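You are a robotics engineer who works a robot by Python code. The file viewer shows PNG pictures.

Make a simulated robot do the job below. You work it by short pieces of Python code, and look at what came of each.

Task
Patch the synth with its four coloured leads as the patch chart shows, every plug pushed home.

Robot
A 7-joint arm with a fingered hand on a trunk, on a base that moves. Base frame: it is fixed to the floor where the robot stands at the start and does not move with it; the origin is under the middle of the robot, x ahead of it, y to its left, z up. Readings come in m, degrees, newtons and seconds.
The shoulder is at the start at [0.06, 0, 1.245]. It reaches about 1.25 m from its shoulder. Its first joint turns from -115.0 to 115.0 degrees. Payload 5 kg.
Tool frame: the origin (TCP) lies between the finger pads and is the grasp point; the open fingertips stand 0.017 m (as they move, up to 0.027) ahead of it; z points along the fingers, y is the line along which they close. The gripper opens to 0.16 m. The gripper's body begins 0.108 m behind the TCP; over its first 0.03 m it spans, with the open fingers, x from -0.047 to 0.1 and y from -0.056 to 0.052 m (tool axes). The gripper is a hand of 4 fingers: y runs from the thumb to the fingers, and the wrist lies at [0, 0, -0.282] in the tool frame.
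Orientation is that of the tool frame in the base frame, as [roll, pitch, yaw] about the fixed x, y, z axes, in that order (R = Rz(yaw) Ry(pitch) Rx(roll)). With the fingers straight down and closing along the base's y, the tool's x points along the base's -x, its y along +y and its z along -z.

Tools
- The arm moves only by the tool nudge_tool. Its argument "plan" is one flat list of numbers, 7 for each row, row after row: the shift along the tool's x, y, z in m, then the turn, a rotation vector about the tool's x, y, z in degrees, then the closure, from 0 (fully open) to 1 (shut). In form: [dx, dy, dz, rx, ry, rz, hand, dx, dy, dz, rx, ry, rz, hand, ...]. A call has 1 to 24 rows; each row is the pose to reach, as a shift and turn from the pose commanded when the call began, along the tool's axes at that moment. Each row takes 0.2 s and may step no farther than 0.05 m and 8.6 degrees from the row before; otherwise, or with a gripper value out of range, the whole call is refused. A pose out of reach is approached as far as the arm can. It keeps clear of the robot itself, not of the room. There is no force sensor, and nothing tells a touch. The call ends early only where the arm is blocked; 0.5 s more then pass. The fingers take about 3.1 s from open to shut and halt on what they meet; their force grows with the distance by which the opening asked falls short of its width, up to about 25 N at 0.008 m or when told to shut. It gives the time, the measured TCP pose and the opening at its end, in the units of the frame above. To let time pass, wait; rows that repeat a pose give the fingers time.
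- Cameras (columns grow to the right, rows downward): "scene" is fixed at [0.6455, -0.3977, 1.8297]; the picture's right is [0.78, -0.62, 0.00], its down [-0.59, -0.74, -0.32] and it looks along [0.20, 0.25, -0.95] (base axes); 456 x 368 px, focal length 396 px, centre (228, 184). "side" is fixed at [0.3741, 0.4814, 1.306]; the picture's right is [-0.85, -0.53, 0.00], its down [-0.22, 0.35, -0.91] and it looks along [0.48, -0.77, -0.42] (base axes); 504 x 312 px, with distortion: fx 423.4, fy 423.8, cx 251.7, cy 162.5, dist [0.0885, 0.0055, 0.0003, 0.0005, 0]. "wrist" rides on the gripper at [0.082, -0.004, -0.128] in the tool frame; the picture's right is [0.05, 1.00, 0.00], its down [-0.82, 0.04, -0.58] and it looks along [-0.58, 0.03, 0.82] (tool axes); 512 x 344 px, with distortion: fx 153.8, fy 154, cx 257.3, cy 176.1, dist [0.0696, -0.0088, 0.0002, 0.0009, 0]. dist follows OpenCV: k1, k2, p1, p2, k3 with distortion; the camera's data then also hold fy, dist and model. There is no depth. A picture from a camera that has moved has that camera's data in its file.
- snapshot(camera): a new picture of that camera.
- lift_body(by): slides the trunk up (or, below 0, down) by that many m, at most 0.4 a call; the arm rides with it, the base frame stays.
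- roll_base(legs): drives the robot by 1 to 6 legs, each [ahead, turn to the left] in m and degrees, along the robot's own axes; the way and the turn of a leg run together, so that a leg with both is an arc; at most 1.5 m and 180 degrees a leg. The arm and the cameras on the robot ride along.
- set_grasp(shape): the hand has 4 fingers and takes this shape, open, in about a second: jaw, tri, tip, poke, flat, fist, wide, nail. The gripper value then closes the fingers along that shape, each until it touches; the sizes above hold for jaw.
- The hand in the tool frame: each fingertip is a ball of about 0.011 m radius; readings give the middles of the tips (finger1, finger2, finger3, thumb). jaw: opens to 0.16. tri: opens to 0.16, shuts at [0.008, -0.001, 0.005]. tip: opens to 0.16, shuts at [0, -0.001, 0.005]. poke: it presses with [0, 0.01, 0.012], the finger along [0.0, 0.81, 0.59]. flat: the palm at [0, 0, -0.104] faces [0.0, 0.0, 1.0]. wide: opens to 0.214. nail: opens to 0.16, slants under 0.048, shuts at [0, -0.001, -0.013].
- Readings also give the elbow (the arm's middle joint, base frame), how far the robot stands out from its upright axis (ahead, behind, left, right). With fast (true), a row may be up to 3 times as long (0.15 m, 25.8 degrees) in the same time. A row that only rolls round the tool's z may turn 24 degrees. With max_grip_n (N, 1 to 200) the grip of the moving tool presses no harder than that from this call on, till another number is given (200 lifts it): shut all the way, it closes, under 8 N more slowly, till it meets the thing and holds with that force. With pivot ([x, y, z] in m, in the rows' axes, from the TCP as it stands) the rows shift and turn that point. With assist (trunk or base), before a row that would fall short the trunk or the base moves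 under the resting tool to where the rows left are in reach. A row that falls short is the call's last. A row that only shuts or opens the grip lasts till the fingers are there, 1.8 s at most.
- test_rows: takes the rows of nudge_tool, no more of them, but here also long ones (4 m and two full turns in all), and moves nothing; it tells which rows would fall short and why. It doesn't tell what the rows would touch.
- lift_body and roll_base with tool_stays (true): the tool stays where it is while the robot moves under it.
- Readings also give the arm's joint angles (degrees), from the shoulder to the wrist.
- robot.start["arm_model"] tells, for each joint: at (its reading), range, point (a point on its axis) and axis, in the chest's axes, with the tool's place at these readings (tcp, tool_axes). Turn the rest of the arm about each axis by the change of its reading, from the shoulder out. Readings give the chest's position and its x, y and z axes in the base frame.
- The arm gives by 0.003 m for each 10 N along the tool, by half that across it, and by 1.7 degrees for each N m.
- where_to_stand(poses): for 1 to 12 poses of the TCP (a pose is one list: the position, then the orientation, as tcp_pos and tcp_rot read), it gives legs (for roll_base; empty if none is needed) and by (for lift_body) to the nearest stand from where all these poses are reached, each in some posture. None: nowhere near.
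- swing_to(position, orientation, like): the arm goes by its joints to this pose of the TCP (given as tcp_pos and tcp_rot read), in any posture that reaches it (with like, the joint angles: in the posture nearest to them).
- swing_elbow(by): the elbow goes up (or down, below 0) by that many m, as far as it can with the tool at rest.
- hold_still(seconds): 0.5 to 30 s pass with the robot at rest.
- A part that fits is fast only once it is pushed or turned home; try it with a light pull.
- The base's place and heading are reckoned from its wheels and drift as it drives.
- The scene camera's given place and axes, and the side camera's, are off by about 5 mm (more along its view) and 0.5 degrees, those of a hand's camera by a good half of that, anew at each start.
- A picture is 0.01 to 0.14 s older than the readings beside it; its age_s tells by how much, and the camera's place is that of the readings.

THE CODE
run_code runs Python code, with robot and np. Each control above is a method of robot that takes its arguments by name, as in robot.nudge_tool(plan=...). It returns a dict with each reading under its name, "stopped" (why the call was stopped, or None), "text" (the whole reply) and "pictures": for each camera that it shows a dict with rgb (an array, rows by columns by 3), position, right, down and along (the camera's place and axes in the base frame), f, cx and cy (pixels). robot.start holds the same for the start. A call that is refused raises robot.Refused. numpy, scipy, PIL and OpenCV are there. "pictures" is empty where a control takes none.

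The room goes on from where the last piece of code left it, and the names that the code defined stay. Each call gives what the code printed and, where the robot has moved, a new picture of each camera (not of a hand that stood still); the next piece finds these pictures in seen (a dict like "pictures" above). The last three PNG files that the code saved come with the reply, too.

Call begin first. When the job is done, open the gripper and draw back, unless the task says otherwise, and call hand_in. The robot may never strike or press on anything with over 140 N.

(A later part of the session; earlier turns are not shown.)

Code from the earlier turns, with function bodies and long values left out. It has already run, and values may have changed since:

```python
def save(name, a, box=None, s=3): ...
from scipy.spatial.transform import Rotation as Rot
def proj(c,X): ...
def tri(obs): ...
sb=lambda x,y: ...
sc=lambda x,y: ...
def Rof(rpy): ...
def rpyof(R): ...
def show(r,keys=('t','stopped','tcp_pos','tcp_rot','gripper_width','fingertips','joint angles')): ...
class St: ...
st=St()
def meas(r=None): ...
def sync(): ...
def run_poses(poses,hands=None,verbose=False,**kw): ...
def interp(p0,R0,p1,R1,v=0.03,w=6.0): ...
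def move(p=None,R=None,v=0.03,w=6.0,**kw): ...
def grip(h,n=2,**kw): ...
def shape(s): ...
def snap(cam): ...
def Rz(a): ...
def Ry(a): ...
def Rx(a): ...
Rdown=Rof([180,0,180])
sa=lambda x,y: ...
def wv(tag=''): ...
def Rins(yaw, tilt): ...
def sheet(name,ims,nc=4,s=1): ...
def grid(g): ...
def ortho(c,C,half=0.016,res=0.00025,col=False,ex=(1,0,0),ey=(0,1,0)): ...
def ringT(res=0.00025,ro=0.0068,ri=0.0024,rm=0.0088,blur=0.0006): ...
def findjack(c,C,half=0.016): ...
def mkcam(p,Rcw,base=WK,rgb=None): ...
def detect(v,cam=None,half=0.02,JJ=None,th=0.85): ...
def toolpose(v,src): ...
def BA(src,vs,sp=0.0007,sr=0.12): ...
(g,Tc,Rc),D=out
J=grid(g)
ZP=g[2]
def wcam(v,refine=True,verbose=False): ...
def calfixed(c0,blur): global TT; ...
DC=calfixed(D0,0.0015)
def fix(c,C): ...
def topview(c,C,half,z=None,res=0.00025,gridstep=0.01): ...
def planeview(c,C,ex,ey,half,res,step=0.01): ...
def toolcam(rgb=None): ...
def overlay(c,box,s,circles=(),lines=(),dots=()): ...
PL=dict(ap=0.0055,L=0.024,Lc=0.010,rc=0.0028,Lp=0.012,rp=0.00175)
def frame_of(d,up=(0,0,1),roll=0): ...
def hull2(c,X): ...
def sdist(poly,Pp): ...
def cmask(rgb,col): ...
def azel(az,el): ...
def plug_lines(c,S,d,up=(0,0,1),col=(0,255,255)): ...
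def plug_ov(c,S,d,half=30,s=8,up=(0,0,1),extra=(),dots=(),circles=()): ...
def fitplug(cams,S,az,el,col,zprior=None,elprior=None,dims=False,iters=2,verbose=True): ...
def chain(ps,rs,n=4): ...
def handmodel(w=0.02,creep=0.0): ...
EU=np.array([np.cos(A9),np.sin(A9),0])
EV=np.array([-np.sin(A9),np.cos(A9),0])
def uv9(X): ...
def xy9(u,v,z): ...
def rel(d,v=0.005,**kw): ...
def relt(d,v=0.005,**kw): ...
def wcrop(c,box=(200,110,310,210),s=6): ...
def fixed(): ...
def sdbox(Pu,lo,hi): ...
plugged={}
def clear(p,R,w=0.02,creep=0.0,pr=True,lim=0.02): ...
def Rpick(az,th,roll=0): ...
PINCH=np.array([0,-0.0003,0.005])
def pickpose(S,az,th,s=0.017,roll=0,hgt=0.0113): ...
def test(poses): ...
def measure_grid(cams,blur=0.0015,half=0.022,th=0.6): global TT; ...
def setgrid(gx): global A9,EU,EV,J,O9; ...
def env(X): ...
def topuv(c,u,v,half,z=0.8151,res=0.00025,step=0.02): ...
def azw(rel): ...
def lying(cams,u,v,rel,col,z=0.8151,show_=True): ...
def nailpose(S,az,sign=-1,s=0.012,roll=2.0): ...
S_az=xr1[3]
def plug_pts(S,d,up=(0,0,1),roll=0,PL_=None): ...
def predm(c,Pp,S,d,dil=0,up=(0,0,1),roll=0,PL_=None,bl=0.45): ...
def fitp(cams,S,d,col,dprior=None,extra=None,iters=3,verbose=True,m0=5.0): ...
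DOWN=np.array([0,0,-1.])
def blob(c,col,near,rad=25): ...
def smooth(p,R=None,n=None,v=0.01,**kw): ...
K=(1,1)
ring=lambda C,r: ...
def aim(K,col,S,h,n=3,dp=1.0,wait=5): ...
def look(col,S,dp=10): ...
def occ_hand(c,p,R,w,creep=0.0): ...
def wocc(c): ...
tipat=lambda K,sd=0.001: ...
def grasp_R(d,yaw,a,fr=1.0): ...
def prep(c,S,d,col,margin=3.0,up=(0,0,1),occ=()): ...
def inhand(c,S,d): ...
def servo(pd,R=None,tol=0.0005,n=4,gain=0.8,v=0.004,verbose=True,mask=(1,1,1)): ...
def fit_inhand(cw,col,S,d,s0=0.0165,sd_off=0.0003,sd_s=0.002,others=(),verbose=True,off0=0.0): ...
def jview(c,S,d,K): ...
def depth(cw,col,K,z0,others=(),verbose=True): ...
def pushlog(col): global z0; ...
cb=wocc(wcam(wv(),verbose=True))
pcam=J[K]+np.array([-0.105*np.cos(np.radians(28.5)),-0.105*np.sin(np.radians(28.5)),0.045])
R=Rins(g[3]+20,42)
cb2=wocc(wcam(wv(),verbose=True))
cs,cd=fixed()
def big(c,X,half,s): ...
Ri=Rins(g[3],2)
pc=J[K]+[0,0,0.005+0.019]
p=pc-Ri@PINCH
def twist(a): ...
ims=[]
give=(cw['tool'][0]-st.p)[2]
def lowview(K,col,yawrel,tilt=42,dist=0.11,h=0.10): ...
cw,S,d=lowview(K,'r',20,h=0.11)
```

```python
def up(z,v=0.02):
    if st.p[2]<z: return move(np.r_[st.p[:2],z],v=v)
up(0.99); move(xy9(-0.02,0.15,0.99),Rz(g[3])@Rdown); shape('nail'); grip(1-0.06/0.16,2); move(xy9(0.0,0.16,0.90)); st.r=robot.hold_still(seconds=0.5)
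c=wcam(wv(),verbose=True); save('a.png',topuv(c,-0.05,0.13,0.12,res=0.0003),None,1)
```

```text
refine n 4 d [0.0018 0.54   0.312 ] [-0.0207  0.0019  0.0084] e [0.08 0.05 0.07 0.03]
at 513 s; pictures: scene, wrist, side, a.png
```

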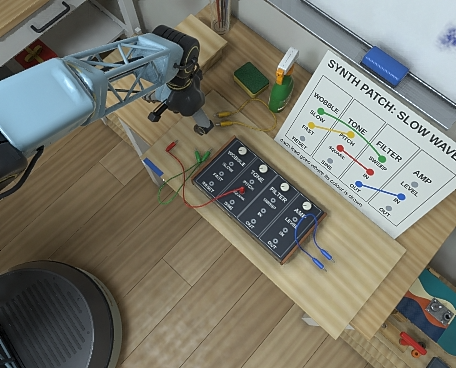

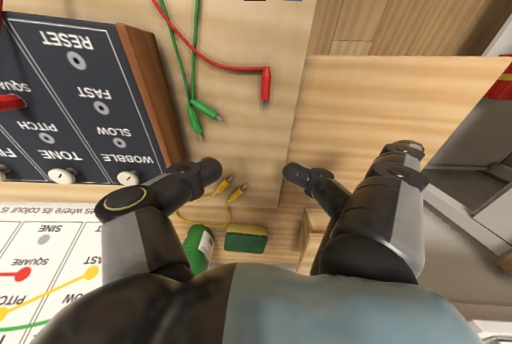

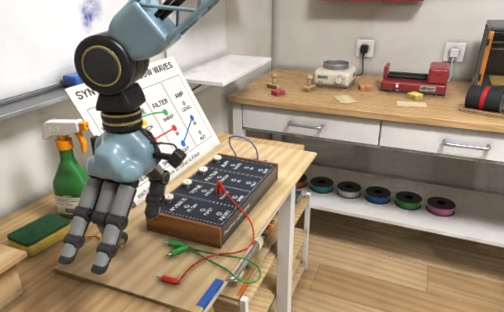

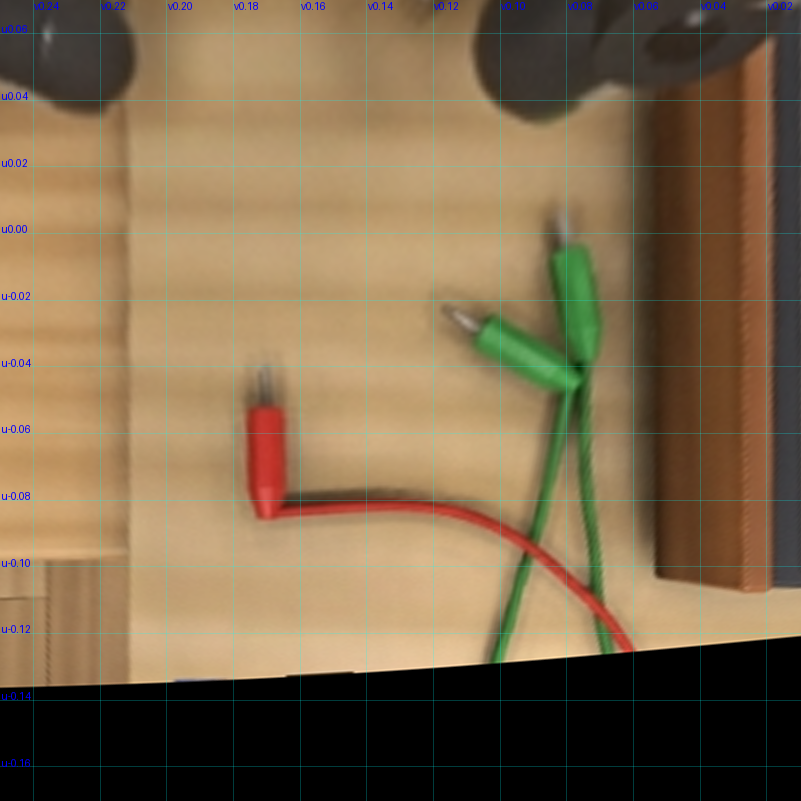

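```python
def nailpick(x,col,sign=-1,s=0.012,dyaw=0,roll=2.0,w=0.022,lift=0.04,lat=0.0):
    global S_az
    S_az=x[3]; p,R=nailpose(x[:3],x[3]+dyaw,sign,s,roll); p=p+R[:,1]*lat
    grip(1-w/0.16,1,max_grip_n=200)
    move(np.r_[p[:2],max(st.p[2],p[2]+0.06)],R); move(p+[0,0,0.06]); move(p+[0,0,0.02],R,v=0.01); st.r=robot.hold_still(seconds=0.5)
    c=wcam(wv()); err=c['tool'][0]-st.p; print('err',err*1000,'n',c['n'])
    move(p-err,R,v=0.004); c1=wcam(wv()); print('down',(c1['tool'][0]-p)*1000)
    grip(1.0,1,max_grip_n=5); print(st.r['gripper_width'],st.r['fingertips']); c2=wcam(wv())
    rel([0,0,lift],0.008); st.r=robot.hold_still(seconds=0.7); print(st.r['gripper_width'],st.r['fingertips']); c3=wcam(wv())
    sheet('a.png',[wcrop(cc,(200,120,310,220),5) for cc in (c1,c2,c3)],3)
x=lying([c],-0.052,0.170,0,'r')
nailpick(x,'r',s=0.0105)
```

```text
r S [0.8147 0.0625 0.8151] az,el,dil [10.2413 -0.0334 -0.0297] [] rms 0.094
   uv [-0.0529  0.1705  0.8151] rel 1.759682359055443
err [-0.6031  0.6998  2.0597] n 2
down [-0.1806 -2.2086 -0.9987]
0.006 [[0.0295, 0.1132, -0.0051], [-0.0007, 0.0119, -0.0118], [-0.03, 0.112, -0.0053], [-0.0007, -0.0168, -0.0148]]
0.0045 [[0.0296, 0.0997, 0.0015], [0.0001, 0.0111, -0.0118], [-0.0296, 0.0998, 0.0017], [-0.0007, -0.0168, -0.0148]]
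at 524 s; pictures: scene, wrist, side, a.png
```

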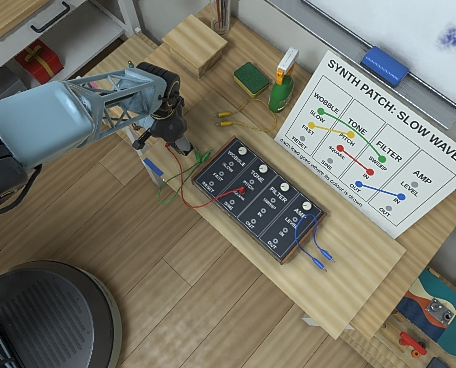

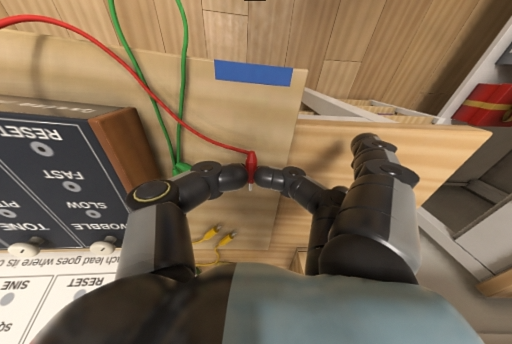

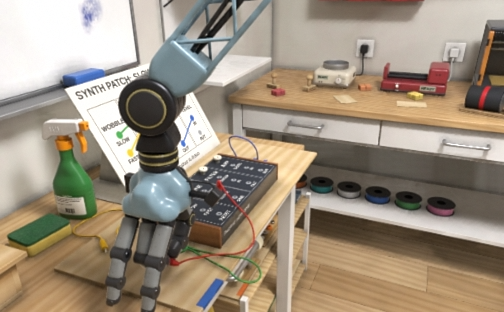

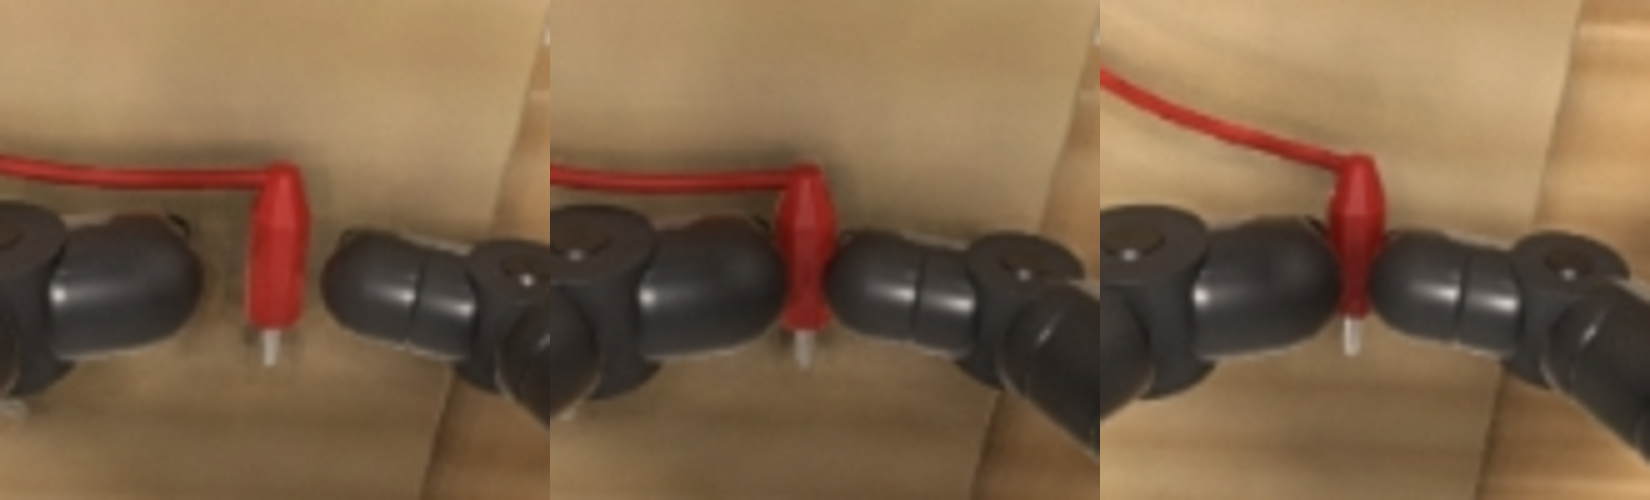

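```python
Rr=lambda rel_:Rz(g[3]+rel_)@Rdown
smooth(xy9(-0.08,0.16,0.95),Rr(0),v=0.012)
smooth(xy9(-0.23,0.06,0.98),Rr(-60),v=0.012); s1=snap('side')
smooth(xy9(-0.30,-0.10,0.97),Rr(-120),v=0.012); s2=snap('side')
smooth(xy9(-0.25,-0.25,0.92),Rr(-175),v=0.012); s3=snap('side')
smooth(xy9(-0.225,-0.27,0.80),Rr(-175),v=0.012); show(st.r); s4=snap('side')
sheet('a.png',[s['rgb'][60:,120:420] for s in (s1,s2,s3,s4)],4,1.5)
```

```text
{'t': 540.0, 'stopped': None, 'tcp_pos': [0.7079, -0.3982, 0.8], 'tcp_rot': [-179.9, 0.1, 13.3], 'gripper_width': 0.0027, 'fingertips': [[0.0296, 0.0997, 0.0015], [0.0002, 0.0108, -0.0108], [-0.0296, 0.0998, 0.0017], [-0.0003, -0.0161, -0.0141]], 'joint angles': [26.2, 63.0, -8.4, 82.5, 13.0, 35.6, 36.1]}
at 540 s; pictures: scene, wrist, side, a.png
```

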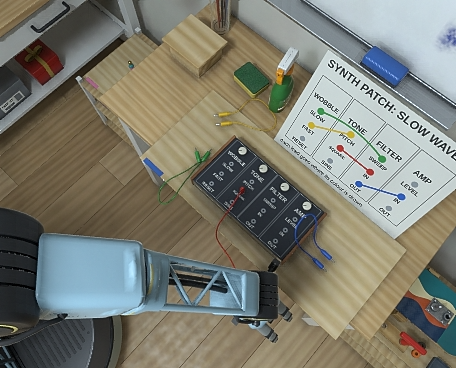

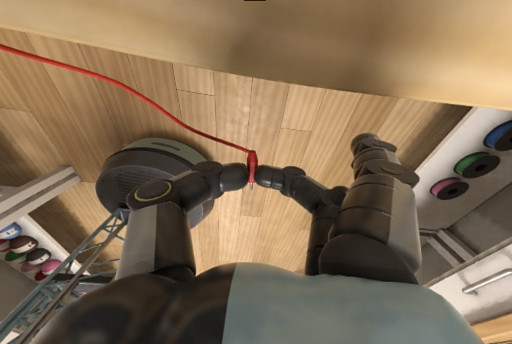

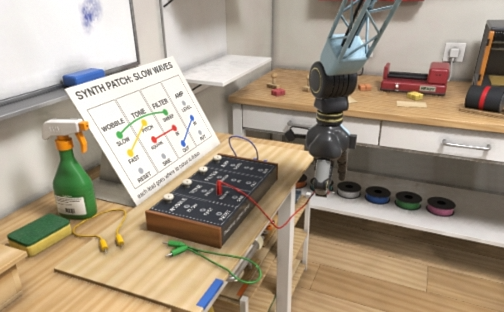

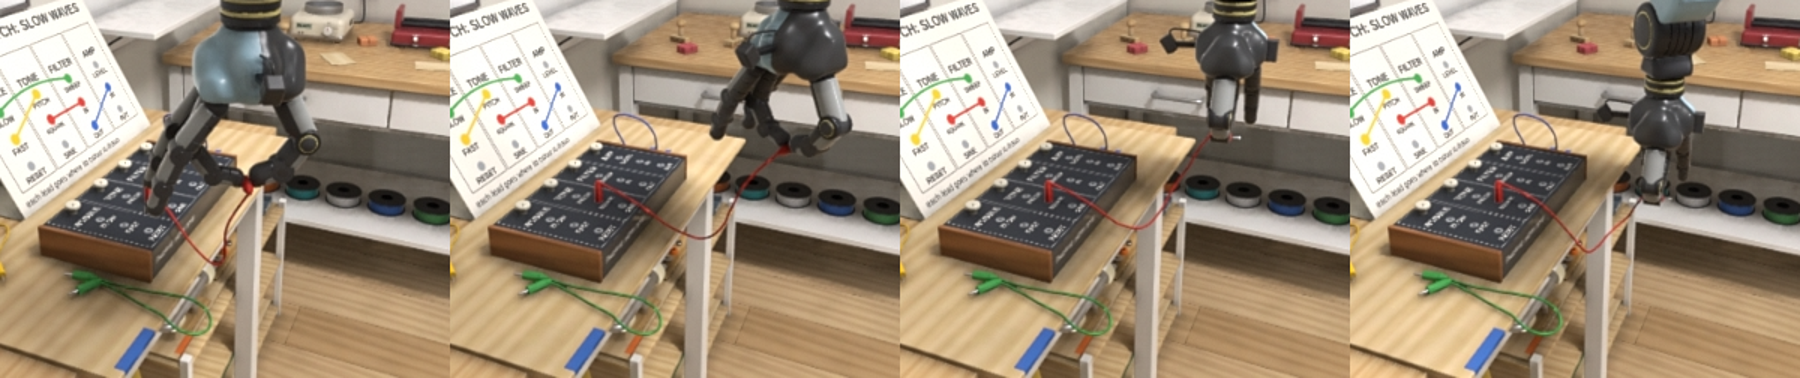

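```python
smooth(xy9(-0.235,-0.24,0.70),Rr(-175),v=0.012); s1=snap('side')
print(clear(st.p,st.R))
grip(1-0.03/0.16,2,max_grip_n=200); st.r=robot.hold_still(seconds=1.5)
smooth(xy9(-0.33,-0.26,0.85),Rr(-175),v=0.02); st.r=robot.hold_still(seconds=3); s2=snap('side')
sheet('a.png',[s['rgb'][100:,150:400] for s in (s1,s2)],2,3)
```

```text
{'cam': (10.5, 'board')}
{'thumbtip': (126.6, 'board'), 'fingtip': (127.8, 'bench'), 'thumb': (73.8, 'board'), 'fing': (69.6, 'board'), 'idle1': (39.7, 'board'), 'idle3': (99.4, 'board'), 'body': (34.3, 'board'), 'cam': (10.5, 'board'), 'wrist': (75.8, 'board')}
at 551 s; pictures: scene, wrist, side, a.png
```

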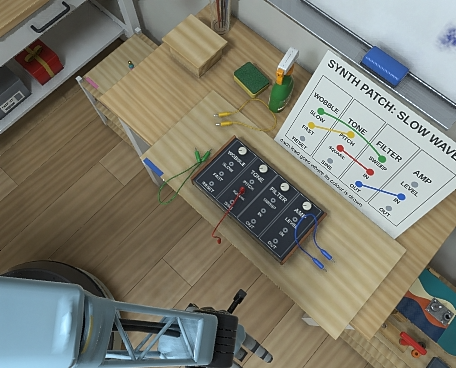

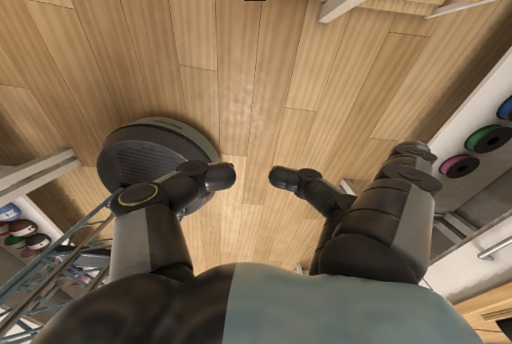

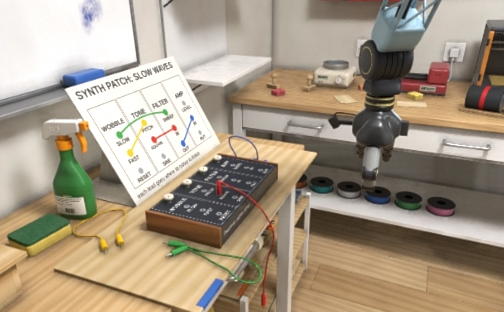

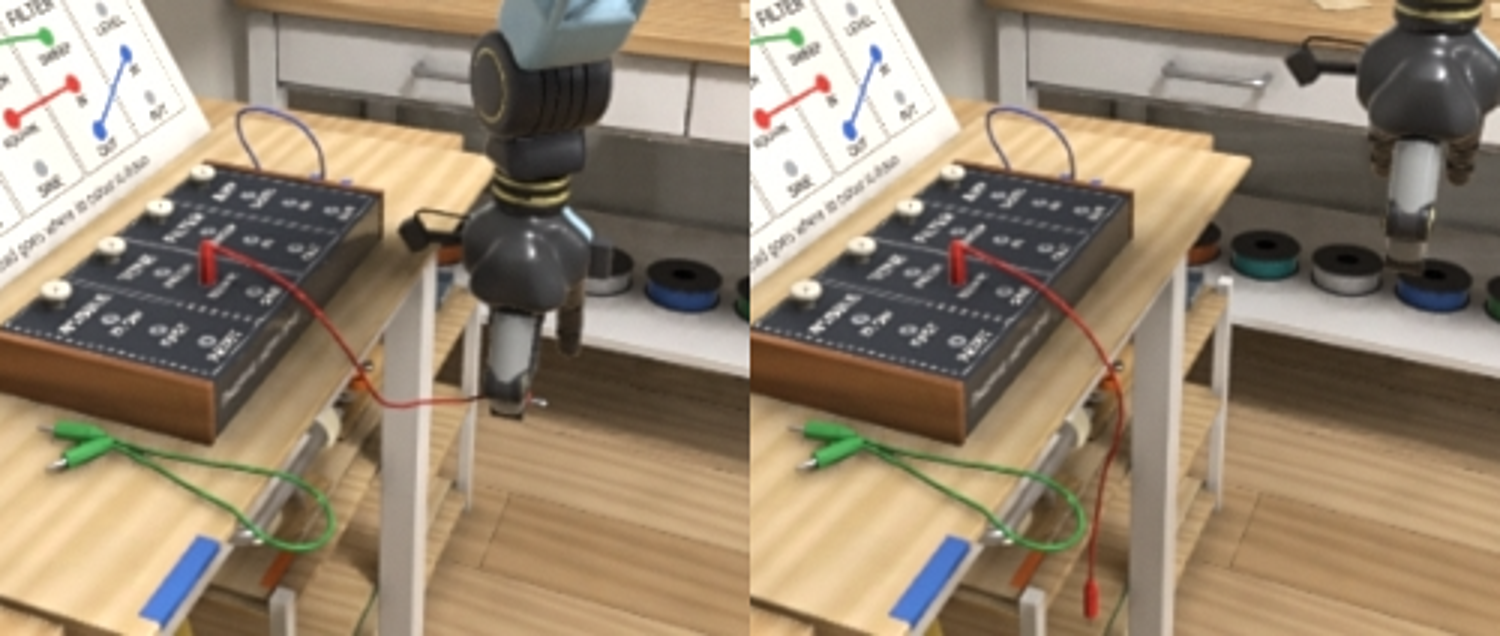

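```python
_run=run_poses
GUARD=[0.004]
def run_poses(poses,hands=None,verbose=False,**kw):
    if GUARD[0] is not None:
        w=max(0.008,(1-st.h)*0.16); cr=1.0 if st.h>0.95 else 0.0
        for p,R in poses:
            if np.linalg.norm(p-st.p)<1e-6 and np.allclose(R,st.R): continue
            o=clear(p,R,w,cr,pr=False)
            bad={k:v for k,v in o.items() if k in('body','cam','wrist') and v[0]<10 or (p[2]>0.90 or uv9(p)[0]<-0.149) and v[0]<GUARD[0]*1000}
            if bad: raise RuntimeError('clearance %s at %s'%(bad,uv9(p)))
    return _run(poses,hands,verbose,**kw)
cs,cd=fixed(); X,e=tri([(cs,blob(cs,'r',(218,240),6)),(cd,blob(cd,'r',(263,300),8))]); print(X,uv9(X),e)
S,d=fitp([cs,cd],X+0.012*DOWN,DOWN,'r',dprior=(DOWN,2))
smooth(xy9(-0.34,-0.20,0.88),Rr(-90),v=0.02); smooth(xy9(-0.32,-0.12,0.86),Rr(0),v=0.02); shape('tip'); grip(1-0.04/0.16,2)
Rg=Rins(g[3]+10,30); pg=S-0.018*d-Rg@PINCH; clear(pg,Rg,0.04); clear(pg,Rg,0.008,1); print(test([(pg-0.1*EU,Rg),(pg,Rg)]))
smooth(pg-0.10*EU+[0,0,0.03],Rg,v=0.02); st.r=robot.hold_still(seconds=0.5); show(st.r)
c=wcam(wv(),refine=False)
save('a.png',c['rgb'],None,2.5)
```

```text
[ 0.7648 -0.2011  0.5876] [-0.1411 -0.0829  0.5876] [array([-0. ,  0.1]), array([-0.1, -0. ])]
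r S [ 0.7632 -0.2     0.5749] uv [-0.1426 -0.0816  0.5749] d [-0.0012  0.0086 -1.    ] dil [-0.4  -0.23] rms 0.097
{}
{}
every row is in reach
fingertips at the last pose, as now bent (base frame): [[0.689, -0.093, 0.596], [0.755, -0.174, 0.593], [0.739, -0.077, 0.626], [0.773, -0.232, 0.595]]
{'t': 570.0, 'stopped': None, 'tcp_pos': [0.6605, -0.2169, 0.6295], 'tcp_rot': [-180.0, 30.2, -161.4], 'gripper_width': 0.0386, 'fingertips': [[0.0296, 0.125, -0.0151], [-0.0001, 0.0308, 0.0065], [-0.0298, 0.1249, -0.0149], [-0.0004, -0.0326, 0.0034]], 'joint angles': [26.5, 74.9, -2.8, 105.3, -48.4, -32.3, -87.0]}
at 570 s; pictures: scene, wrist, side, a.png
```

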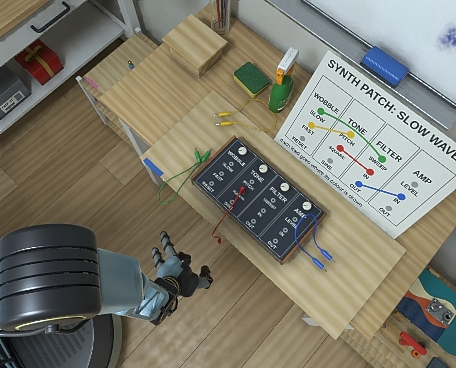

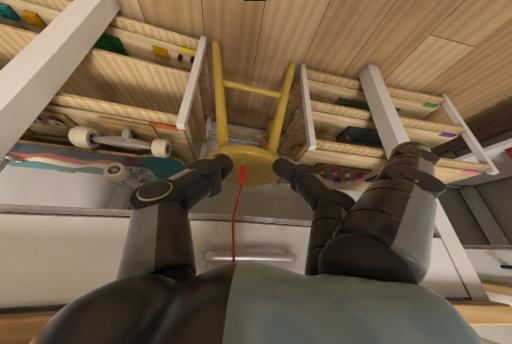

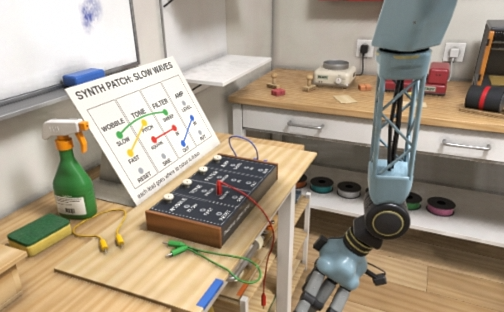

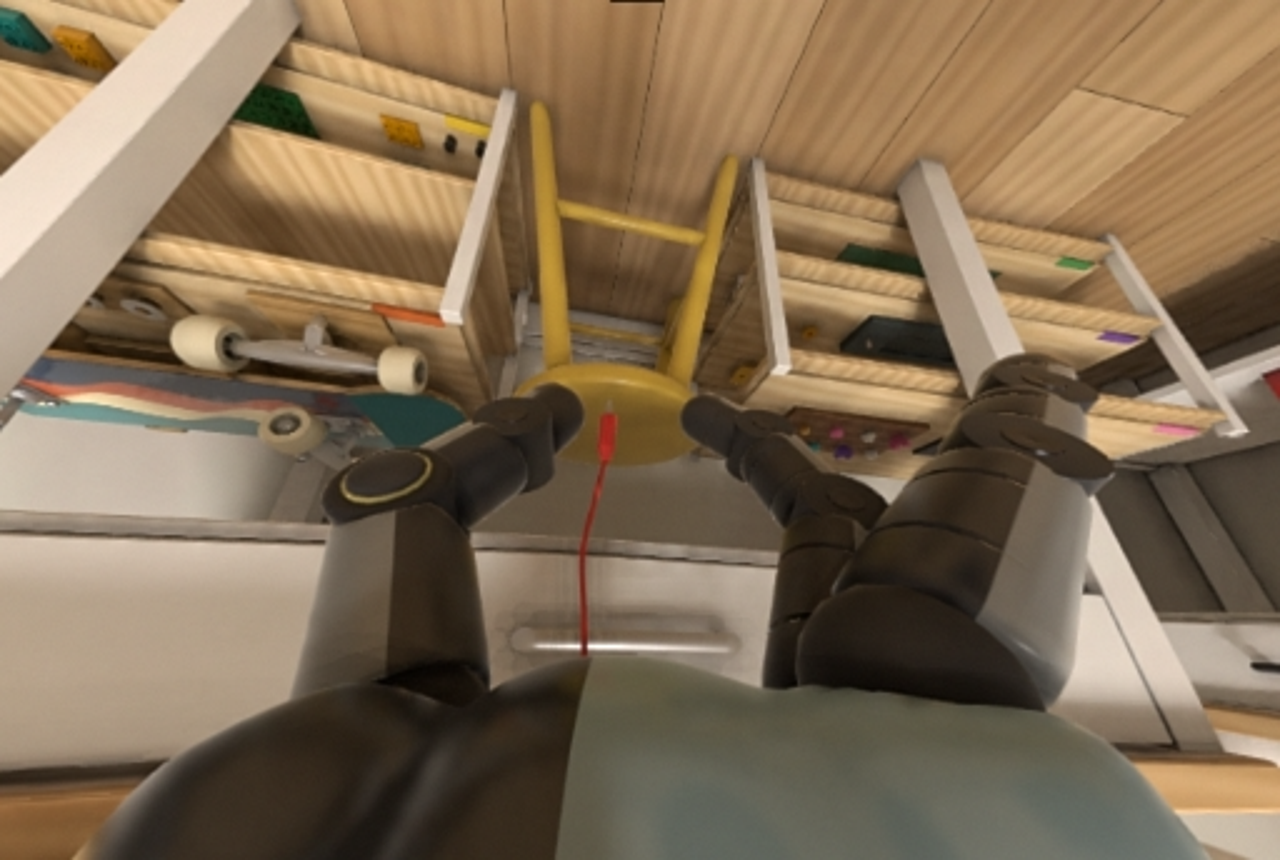

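```python
cd=fix(snap('side'),DC); c=wocc(c)
X,e=tri([(c,blob(c,'r',(243,174),6)),(cd,blob(cd,'r',(263,300),8))]); print(X,e)
S,d=fitp([c,cd],X+0.012*DOWN,DOWN,'r',dprior=(DOWN,1))
pg=S-0.018*d-Rg@PINCH; fw=azel(g[3]+10,0)
smooth(pg-0.035*fw,Rg,v=0.01); st.r=robot.hold_still(seconds=1.0)
c2=wocc(wcam(wv(),refine=False)); cd2=fix(snap('side'),DC); err=c2['tool'][0]-st.p; print('err',err*1000)
S2,d2=fitp([c,c2],S,DOWN,'r',dprior=(DOWN,1))
sheet('a.png',[plug_ov(cc,S,d,30,8) for cc in (c,cd,c2,cd2)],4)
```

```text
[ 0.7648 -0.2014  0.5883] [array([ 0.3, -0.3]), array([-0. , -0.3])]
r S [ 0.7639 -0.2013  0.5729] uv [-0.142  -0.0829  0.5729] d [-0.009   0.0112 -0.9999] dil [ 0.01 -0.58] rms 0.079
err [-1.4472 -0.652   0.458 ]
r S [ 0.7669 -0.2007  0.5714] uv [-0.139  -0.0828  0.5714] d [-0.0072  0.0024 -1.    ] dil [ 0.03 -0.03] rms 0.041
at 573 s; pictures: scene, wrist, side, a.png
```

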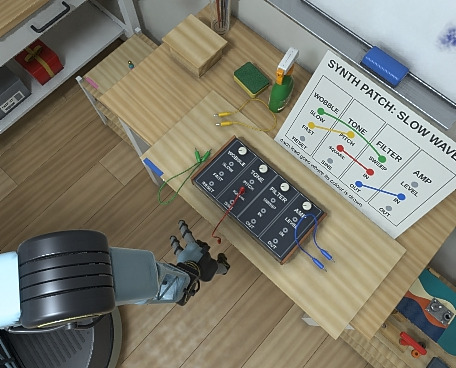

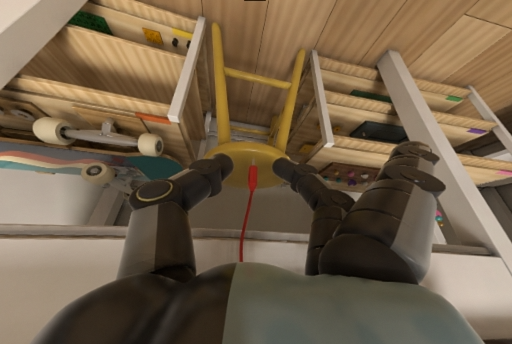

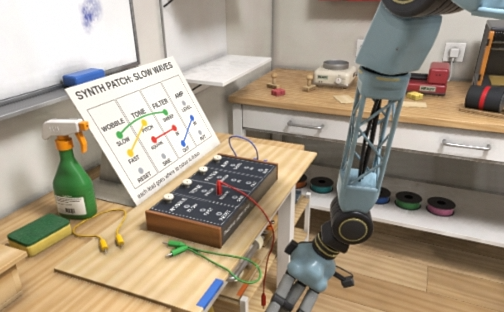

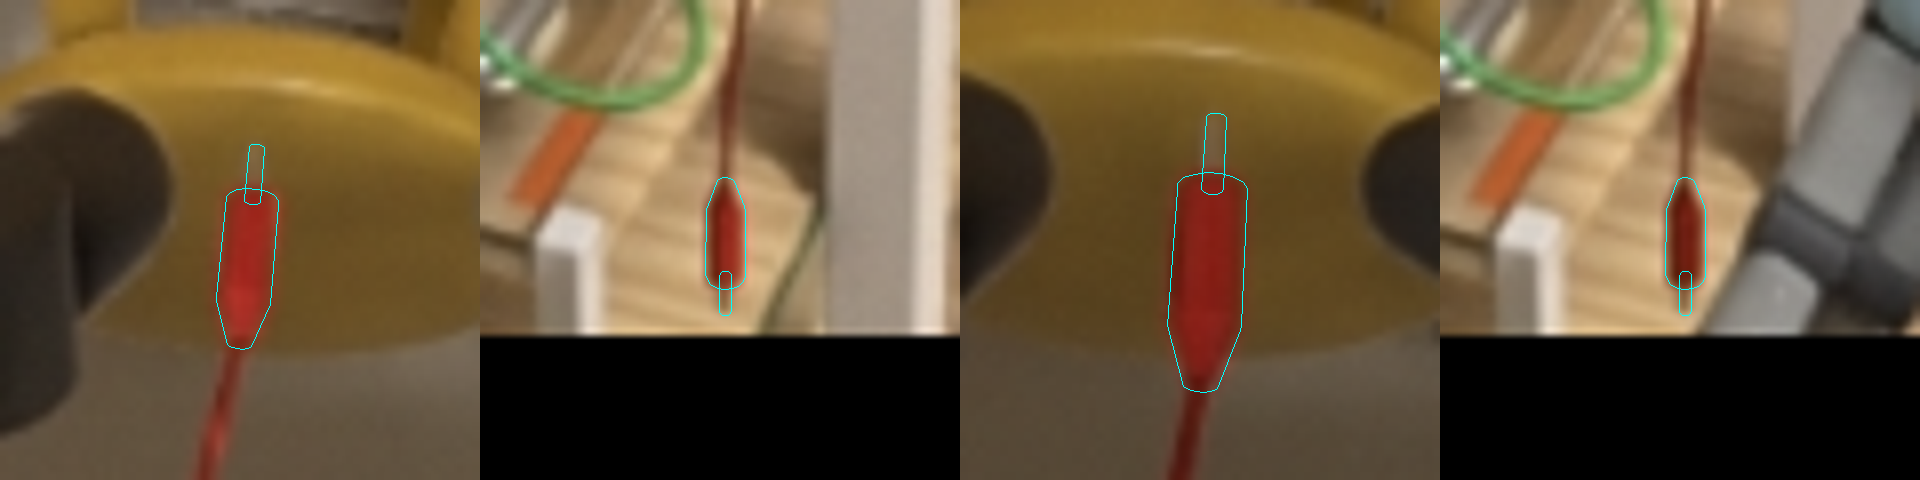

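```python
lf=azel(g[3]+100,0); extra_views=[]
for off in ([-0.05*fw+0.07*lf+[0,0,0.045]],[-0.075*fw-0.08*lf+[0,0,0.045]],[-0.06*fw+[0,0,0.09]]):
    smooth(pg-0.07*fw+[0,0,0.03],Rg,v=0.02); smooth(pg+off[0],Rg,v=0.02); st.r=robot.hold_still(seconds=0.7); extra_views.append(wocc(wcam(wv(),refine=False)))
cams=[c,c2]+extra_views
for Lc in (0.010,0.009):
    PL['Lc']=Lc; PL['rc']=0.0025 if Lc==0.010 else 0.0027
    S3,d3=fitp(cams,S,DOWN,'r',dprior=(DOWN,1))
    for cc in cams: fitp([cc],S3,DOWN,'r',dprior=(DOWN,0.3),iters=1,m0=2.5)
sheet('a.png',[plug_ov(cc,S3,d3,24,8) for cc in cams],5)
```

```text
r S [ 0.7657 -0.2009  0.572 ] uv [-0.1402 -0.0827  0.572 ] d [-0.0026  0.0181 -0.9998] dil [ 0.03 -0.06 -0.33 -1.05 -0.25] rms 0.168
r S [ 0.7619 -0.202   0.5741] uv [-0.1441 -0.0833  0.5741] d [-0.0012  0.0048 -1.    ] dil [-0.01] rms 0.043
r S [ 0.7676 -0.2005  0.571 ] uv [-0.1382 -0.0827  0.571 ] d [ 0.0003  0.0011 -1.    ] dil [-0.02] rms 0.038
r S [ 0.7784 -0.2012  0.5652] uv [-0.1277 -0.085   0.5652] d [ 0.0008  0.0045 -1.    ] dil [0.] rms 0.079
r S [ 0.9208 -0.0746  0.4504] uv [0.0318 0.0193 0.4504] d [ 0.014   0.0179 -0.9997] dil [0.68] rms 0.216
r S [ 0.7754 -0.1978  0.5627] uv [-0.1302 -0.0812  0.5627] d [-0.0003 -0.0002 -1.    ] dil [-0.07] rms 0.054
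r S [ 0.7653 -0.2009  0.5722] uv [-0.1406 -0.0827  0.5722] d [-0.0161  0.0178 -0.9997] dil [ 0.03 -0.03 -0.3  -0.97 -0.24] rms 0.166
r S [ 0.7614 -0.2021  0.5743] uv [-0.1446 -0.0833  0.5743] d [-0.0012  0.0048 -1.    ] dil [-0.01] rms 0.043
r S [ 0.7656 -0.2012  0.5722] uv [-0.1403 -0.0831  0.5722] d [-0.0001  0.0012 -1.    ] dil [-0.06] rms 0.039
r S [ 0.7777 -0.2013  0.5656] uv [-0.1284 -0.0849  0.5656] d [-0.0016  0.0003 -1.    ] dil [-0.01] rms 0.078
r S [ 0.9222 -0.0751  0.4499] uv [0.0332 0.0185 0.4499] d [ 0.0264 -0.066  -0.9975] dil [0.71] rms 0.256
r S [ 0.7744 -0.1982  0.5636] uv [-0.1312 -0.0814  0.5636] d [-0.0004 -0.0003 -1.    ] dil [-0.08] rms 0.055
at 583 s; pictures: scene, wrist, side, a.png
```

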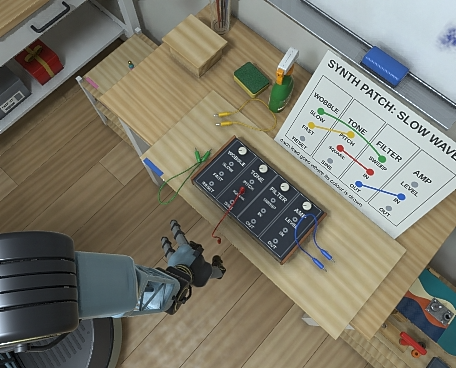

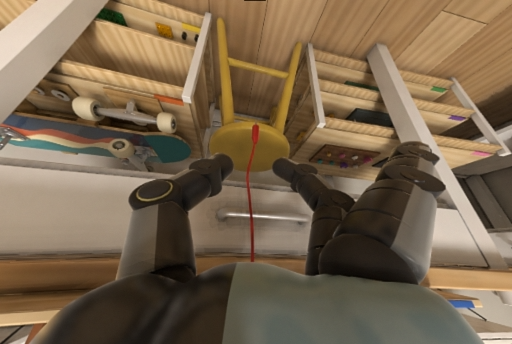

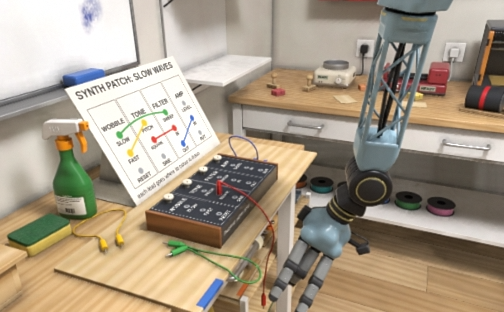

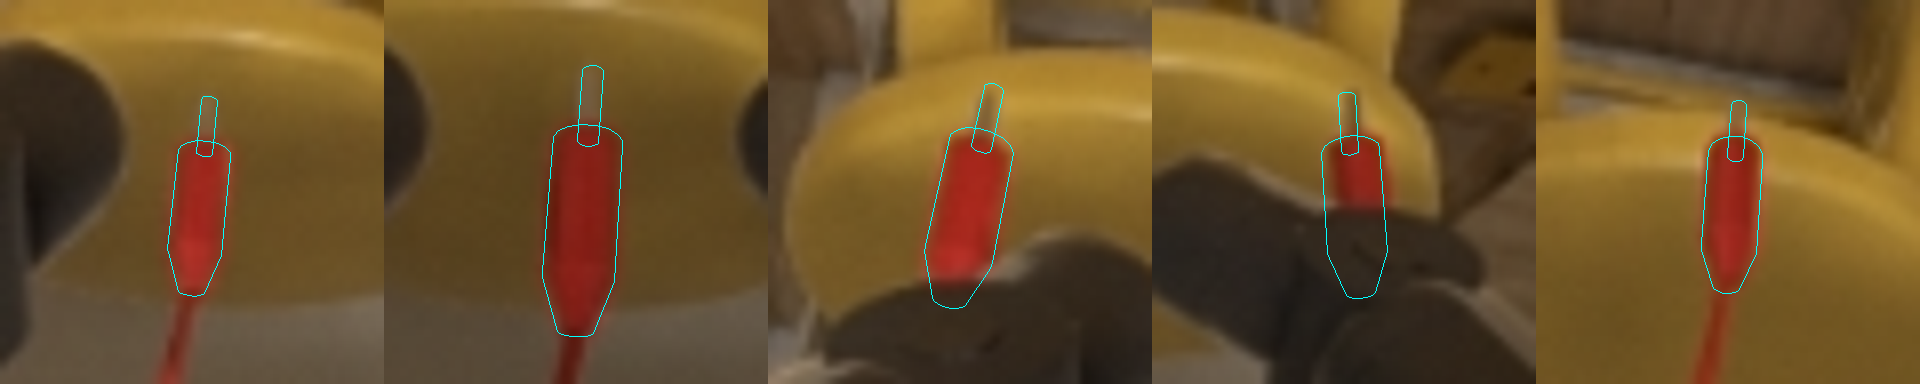

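```python
def wocc2(c):
    c=wocc(c); p,R=c['tool']; hm=handmodel(st.r['gripper_width']); c['occ']=c['occ']+[(p+R@C,r+0.004) for k in('thumb','fing') for C,r in zip(*hm[k])]; return c
S=xy9(-0.1407,-0.0828,0.5722); pg=S-0.018*DOWN-Rg@PINCH
smooth(pg-0.05*fw+[0,0,0.01],Rg,v=0.015); smooth(pg-0.015*fw,Rg,v=0.006); st.r=robot.hold_still(seconds=1.5)
ca=wocc(wcam(wv(),refine=False)); err=ca['tool'][0]-st.p; print('err',err*1000)
smooth(pg-err,Rg,v=0.004); st.r=robot.hold_still(seconds=2.0)
cb=wocc(wcam(wv(),refine=False)); print('off',(cb['tool'][0]-pg)*1000)
for cc in (ca,cb):
    Sx,dx_=fitp([cc],S,DOWN,'r',dprior=(DOWN,0.5)); inhand(cc,Sx,dx_)
cd=fix(snap('side'),DC)
sheet('a.png',[plug_ov(cc,S,DOWN,30,8) for cc in (ca,cb,cd)],3)
```

```text
err [-0.5416 -0.6237  1.7004]
off [ 0.3409 -0.1852 -1.0798]
r S [ 0.7649 -0.2006  0.5725] uv [-0.141  -0.0824  0.5725] d [-0.0018  0.0001 -1.    ] dil [-0.17] rms 0.049
pinch 19.3 mm from shoulder, axis offset [-13.4   0.9   7.8] a 30.2 roll 0.1
r S [ 0.7656 -0.2003  0.5722] uv [-0.1402 -0.0821  0.5722] d [ 0.0018  0.0017 -1.    ] dil [-0.1] rms 0.047
pinch 16.9 mm from shoulder, axis offset [-0.3  0.8  0.1] a 30.1 roll 0.2
at 591 s; pictures: scene, wrist, side, a.png
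```

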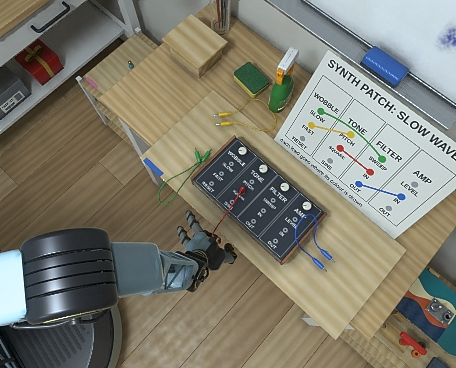

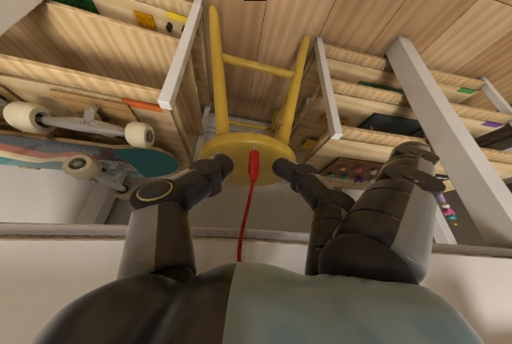

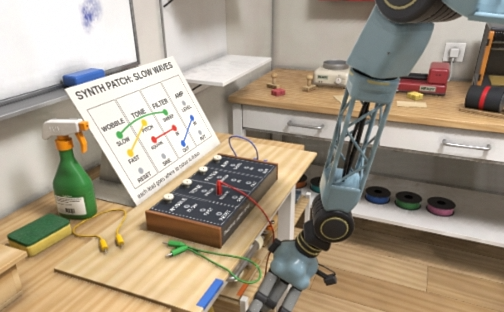

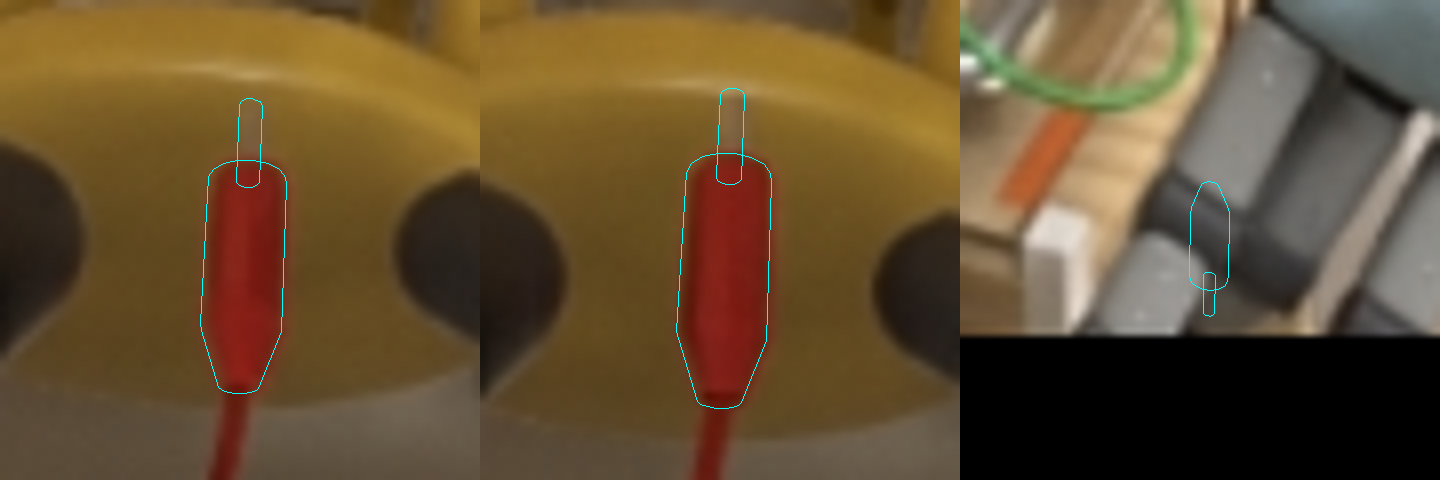

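```python
rel([0,0,0.0012]); grip(1-0.018/0.16,1); grip(1.0,1,max_grip_n=7); print(st.r['gripper_width'],st.r['fingertips'])
c1=wocc(wcam(wv(),refine=False)); st.r=robot.hold_still(seconds=3); c2=wocc(wcam(wv(),refine=False)); print(st.r['gripper_width'],st.r['fingertips'])
for cc in (c1,c2):
    Sx,dx_=fitp([cc],S,DOWN,'r',dprior=(DOWN,2)); inhand(cc,Sx,dx_)
sheet('a.png',[plug_ov(cc,Sx,dx_,30,8) for cc in (c1,c2)],2)
```

```text
0.0086 [[0.0297, 0.1129, -0.0064], [0.0006, 0.0142, 0.0062], [-0.03, 0.1127, -0.0059], [-0.0005, -0.015, 0.0037]]
0.0085 [[0.0302, 0.0946, 0.004], [-0.0002, 0.0152, 0.006], [-0.0301, 0.095, 0.0042], [-0.0005, -0.015, 0.0037]]
r S [ 0.7648 -0.2015  0.5723] uv [-0.1412 -0.0832  0.5723] d [ 0.0084 -0.0213 -0.9997] dil [-0.21] rms 0.059
pinch 17.5 mm from shoulder, axis offset [ 0.6  0.1 -0.3] a 30.2 roll -1.2
r S [ 0.7636 -0.2016  0.5733] uv [-0.1424 -0.0832  0.5733] d [ 0.0626 -0.0009 -0.998 ] dil [-0.19] rms 0.056
pinch 16.3 mm from shoulder, axis offset [ 2.5  0.4 -1.2] a 26.8 roll -1.1
at 597 s; pictures: scene, wrist, side, a.png
```

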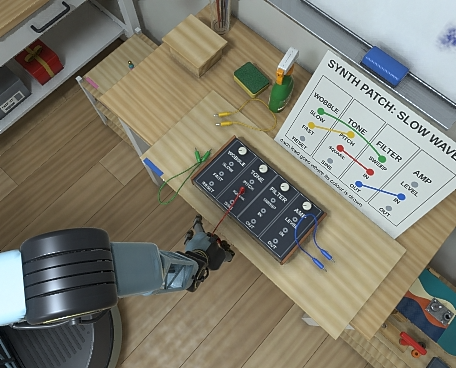

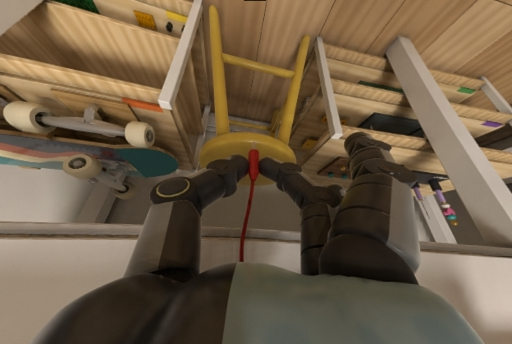

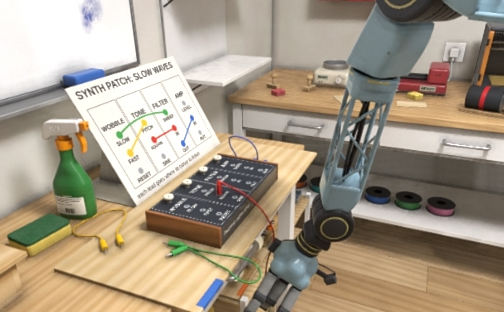

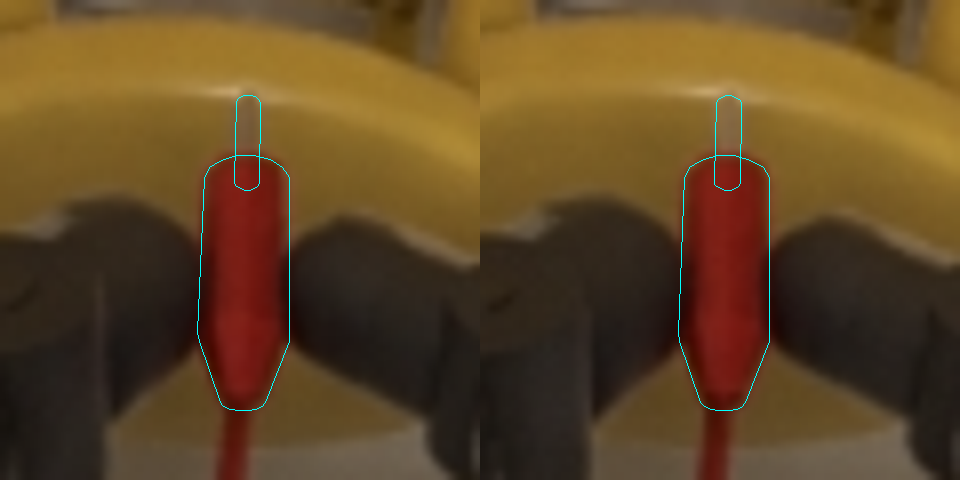

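```python
K=(2,1); s_in=0.0177; a_in=30.2
smooth(st.p-0.10*fw+[0,0,0.01],v=0.012)
Ri=Rins(g[3]+36,a_in)
smooth(xy9(-0.25,-0.14,0.76),v=0.02); smooth(xy9(-0.24,-0.19,0.93),Ri,v=0.02); s1=snap('side')
def ins_pose(K,Ri,s,h): return J[K]+[0,0,0.014+s+h]-Ri@PINCH
p=ins_pose(K,Ri,s_in,0.0); clear(p,Ri,0.008,1); clear(p-[0,0,0.006],Ri,0.008,1)
smooth(p+[0,0,0.05]-0.06*EU-0.04*EV,Ri,v=0.012); s2=snap('side')
smooth(p+[0,0,0.02],Ri,v=0.008); st.r=robot.hold_still(seconds=0.7); show(st.r)
cw=wocc(wcam(wv(),verbose=True)); p_,R_=cw['tool']; dl=np.array([np.sin(np.radians(a_in)),0,np.cos(np.radians(a_in))])
S,d=fit_inhand(cw,'r',p_+R_@(PINCH+s_in*dl),R_@dl,s0=s_in,sd_s=0.0007)
sheet('a.png',[plug_ov(cw,S,d,45,6,extra=[ring(J[K],0.006)]),plug_ov(fix(snap('side'),DC),S,d,45,6,extra=[ring(J[K],0.006)])],2)
```

```text
{'idle1': (9.5, 'synth')}
{'thumbtip': (14.3, 'synth'), 'fingtip': (14.5, 'synth'), 'idle1': (4.5, 'synth')}
{'t': 609.9, 'stopped': None, 'tcp_pos': [0.8729, -0.2513, 0.9102], 'tcp_rot': [-179.9, 29.9, -135.4], 'gripper_width': 0.0086, 'fingertips': [[0.0302, 0.0946, 0.004], [-0.0002, 0.0152, 0.006], [-0.0301, 0.095, 0.0042], [-0.0002, -0.015, 0.0035]], 'joint angles': [20.9, 59.4, -8.7, 78.3, -125.5, -45.2, -20.0]}
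refine n 8 d [ 0.1406 -0.3546  0.0515] [ 0.0383 -0.0011  0.0534] e [0.1  0.04 0.08 0.04 0.1  0.12 0.05 0.11]
pinch 19.0 mm from shoulder, axis offset [0.  0.8 0.1] a 25.7 roll -5.2
   tip-jack (u,v,z) mm [ 2.42 -0.14 19.64] lean u,v deg [ 6.6 -1.7]
at 610 s; pictures: scene, wrist, side, a.png
```

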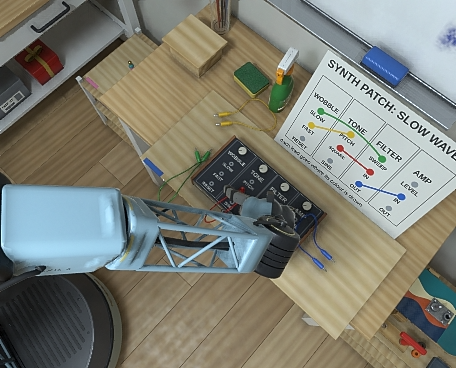

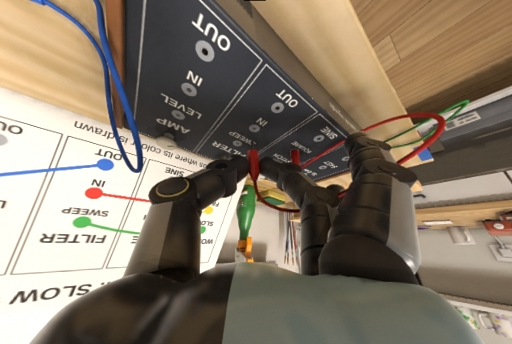

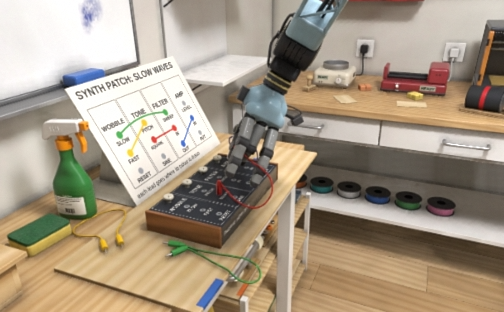

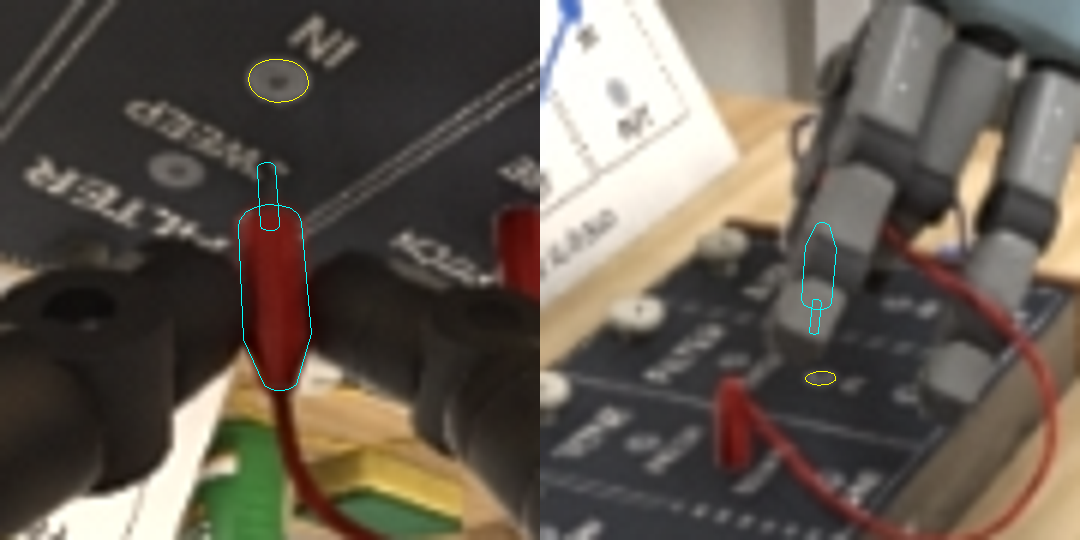

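```python
def rot_about(C,Rw,w=4,v=0.01):
    rv=Rot.from_matrix(Rw).as_rotvec(); n=int(max(1,np.ceil(np.degrees(np.linalg.norm(rv))/w)))
    return run_poses([(C+Rot.from_rotvec(rv*k/n).apply(st.p-C),Rot.from_rotvec(rv*k/n).as_matrix()@st.R) for k in range(1,n+1)])
pc=st.p+st.R@PINCH
rot_about(pc,Rz(34)); st.r=robot.hold_still(seconds=0.7)
cw=wocc(wcam(wv(),verbose=True)); p_,R_=cw['tool']; cd=occ_hand(fix(snap('side'),DC),p_,R_,0.008,1.0)
dl=np.array([np.sin(np.radians(a_in)),-0.08,np.cos(np.radians(a_in))]); S0_=p_+R_@(PINCH+s_in*dl)
S,d=fitp([cw,cd],S0_,R_@dl,'r'); inhand(cw,S,d)
S1,d1=fit_inhand(cw,'r',S0_,R_@dl,s0=s_in,sd_s=0.0007)
sheet('a.png',[plug_ov(cw,S,d,30,9),plug_ov(cd,S,d,20,14)[:540,:540],big(cw,S-0.01*d,30,9),big(cd,S-0.01*d,20,14)[:540,:540]],2)
```

```text
refine n 6 d [-0.6733 -0.3462  0.146 ] [-0.0026  0.0275 -0.0259] e [0.03 0.07 0.02 0.08 0.02 0.03]
r S [ 0.8764 -0.2526  0.8891] uv [-0.0384 -0.1502  0.8891] d [ 0.0896 -0.0495 -0.9947] dil [-0.27 -0.45] rms 0.09
pinch 17.7 mm from shoulder, axis offset [ 0.6  0.7 -0.3] a 31.9 roll -5.6
pinch 18.2 mm from shoulder, axis offset [0.1 0.8 0.1] a 29.6 roll -5.5
   tip-jack (u,v,z) mm [ 1.35 -1.27 20.79] lean u,v deg [ 5.4 -1.4]
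at 613 s; pictures: scene, wrist, side, a.png
```

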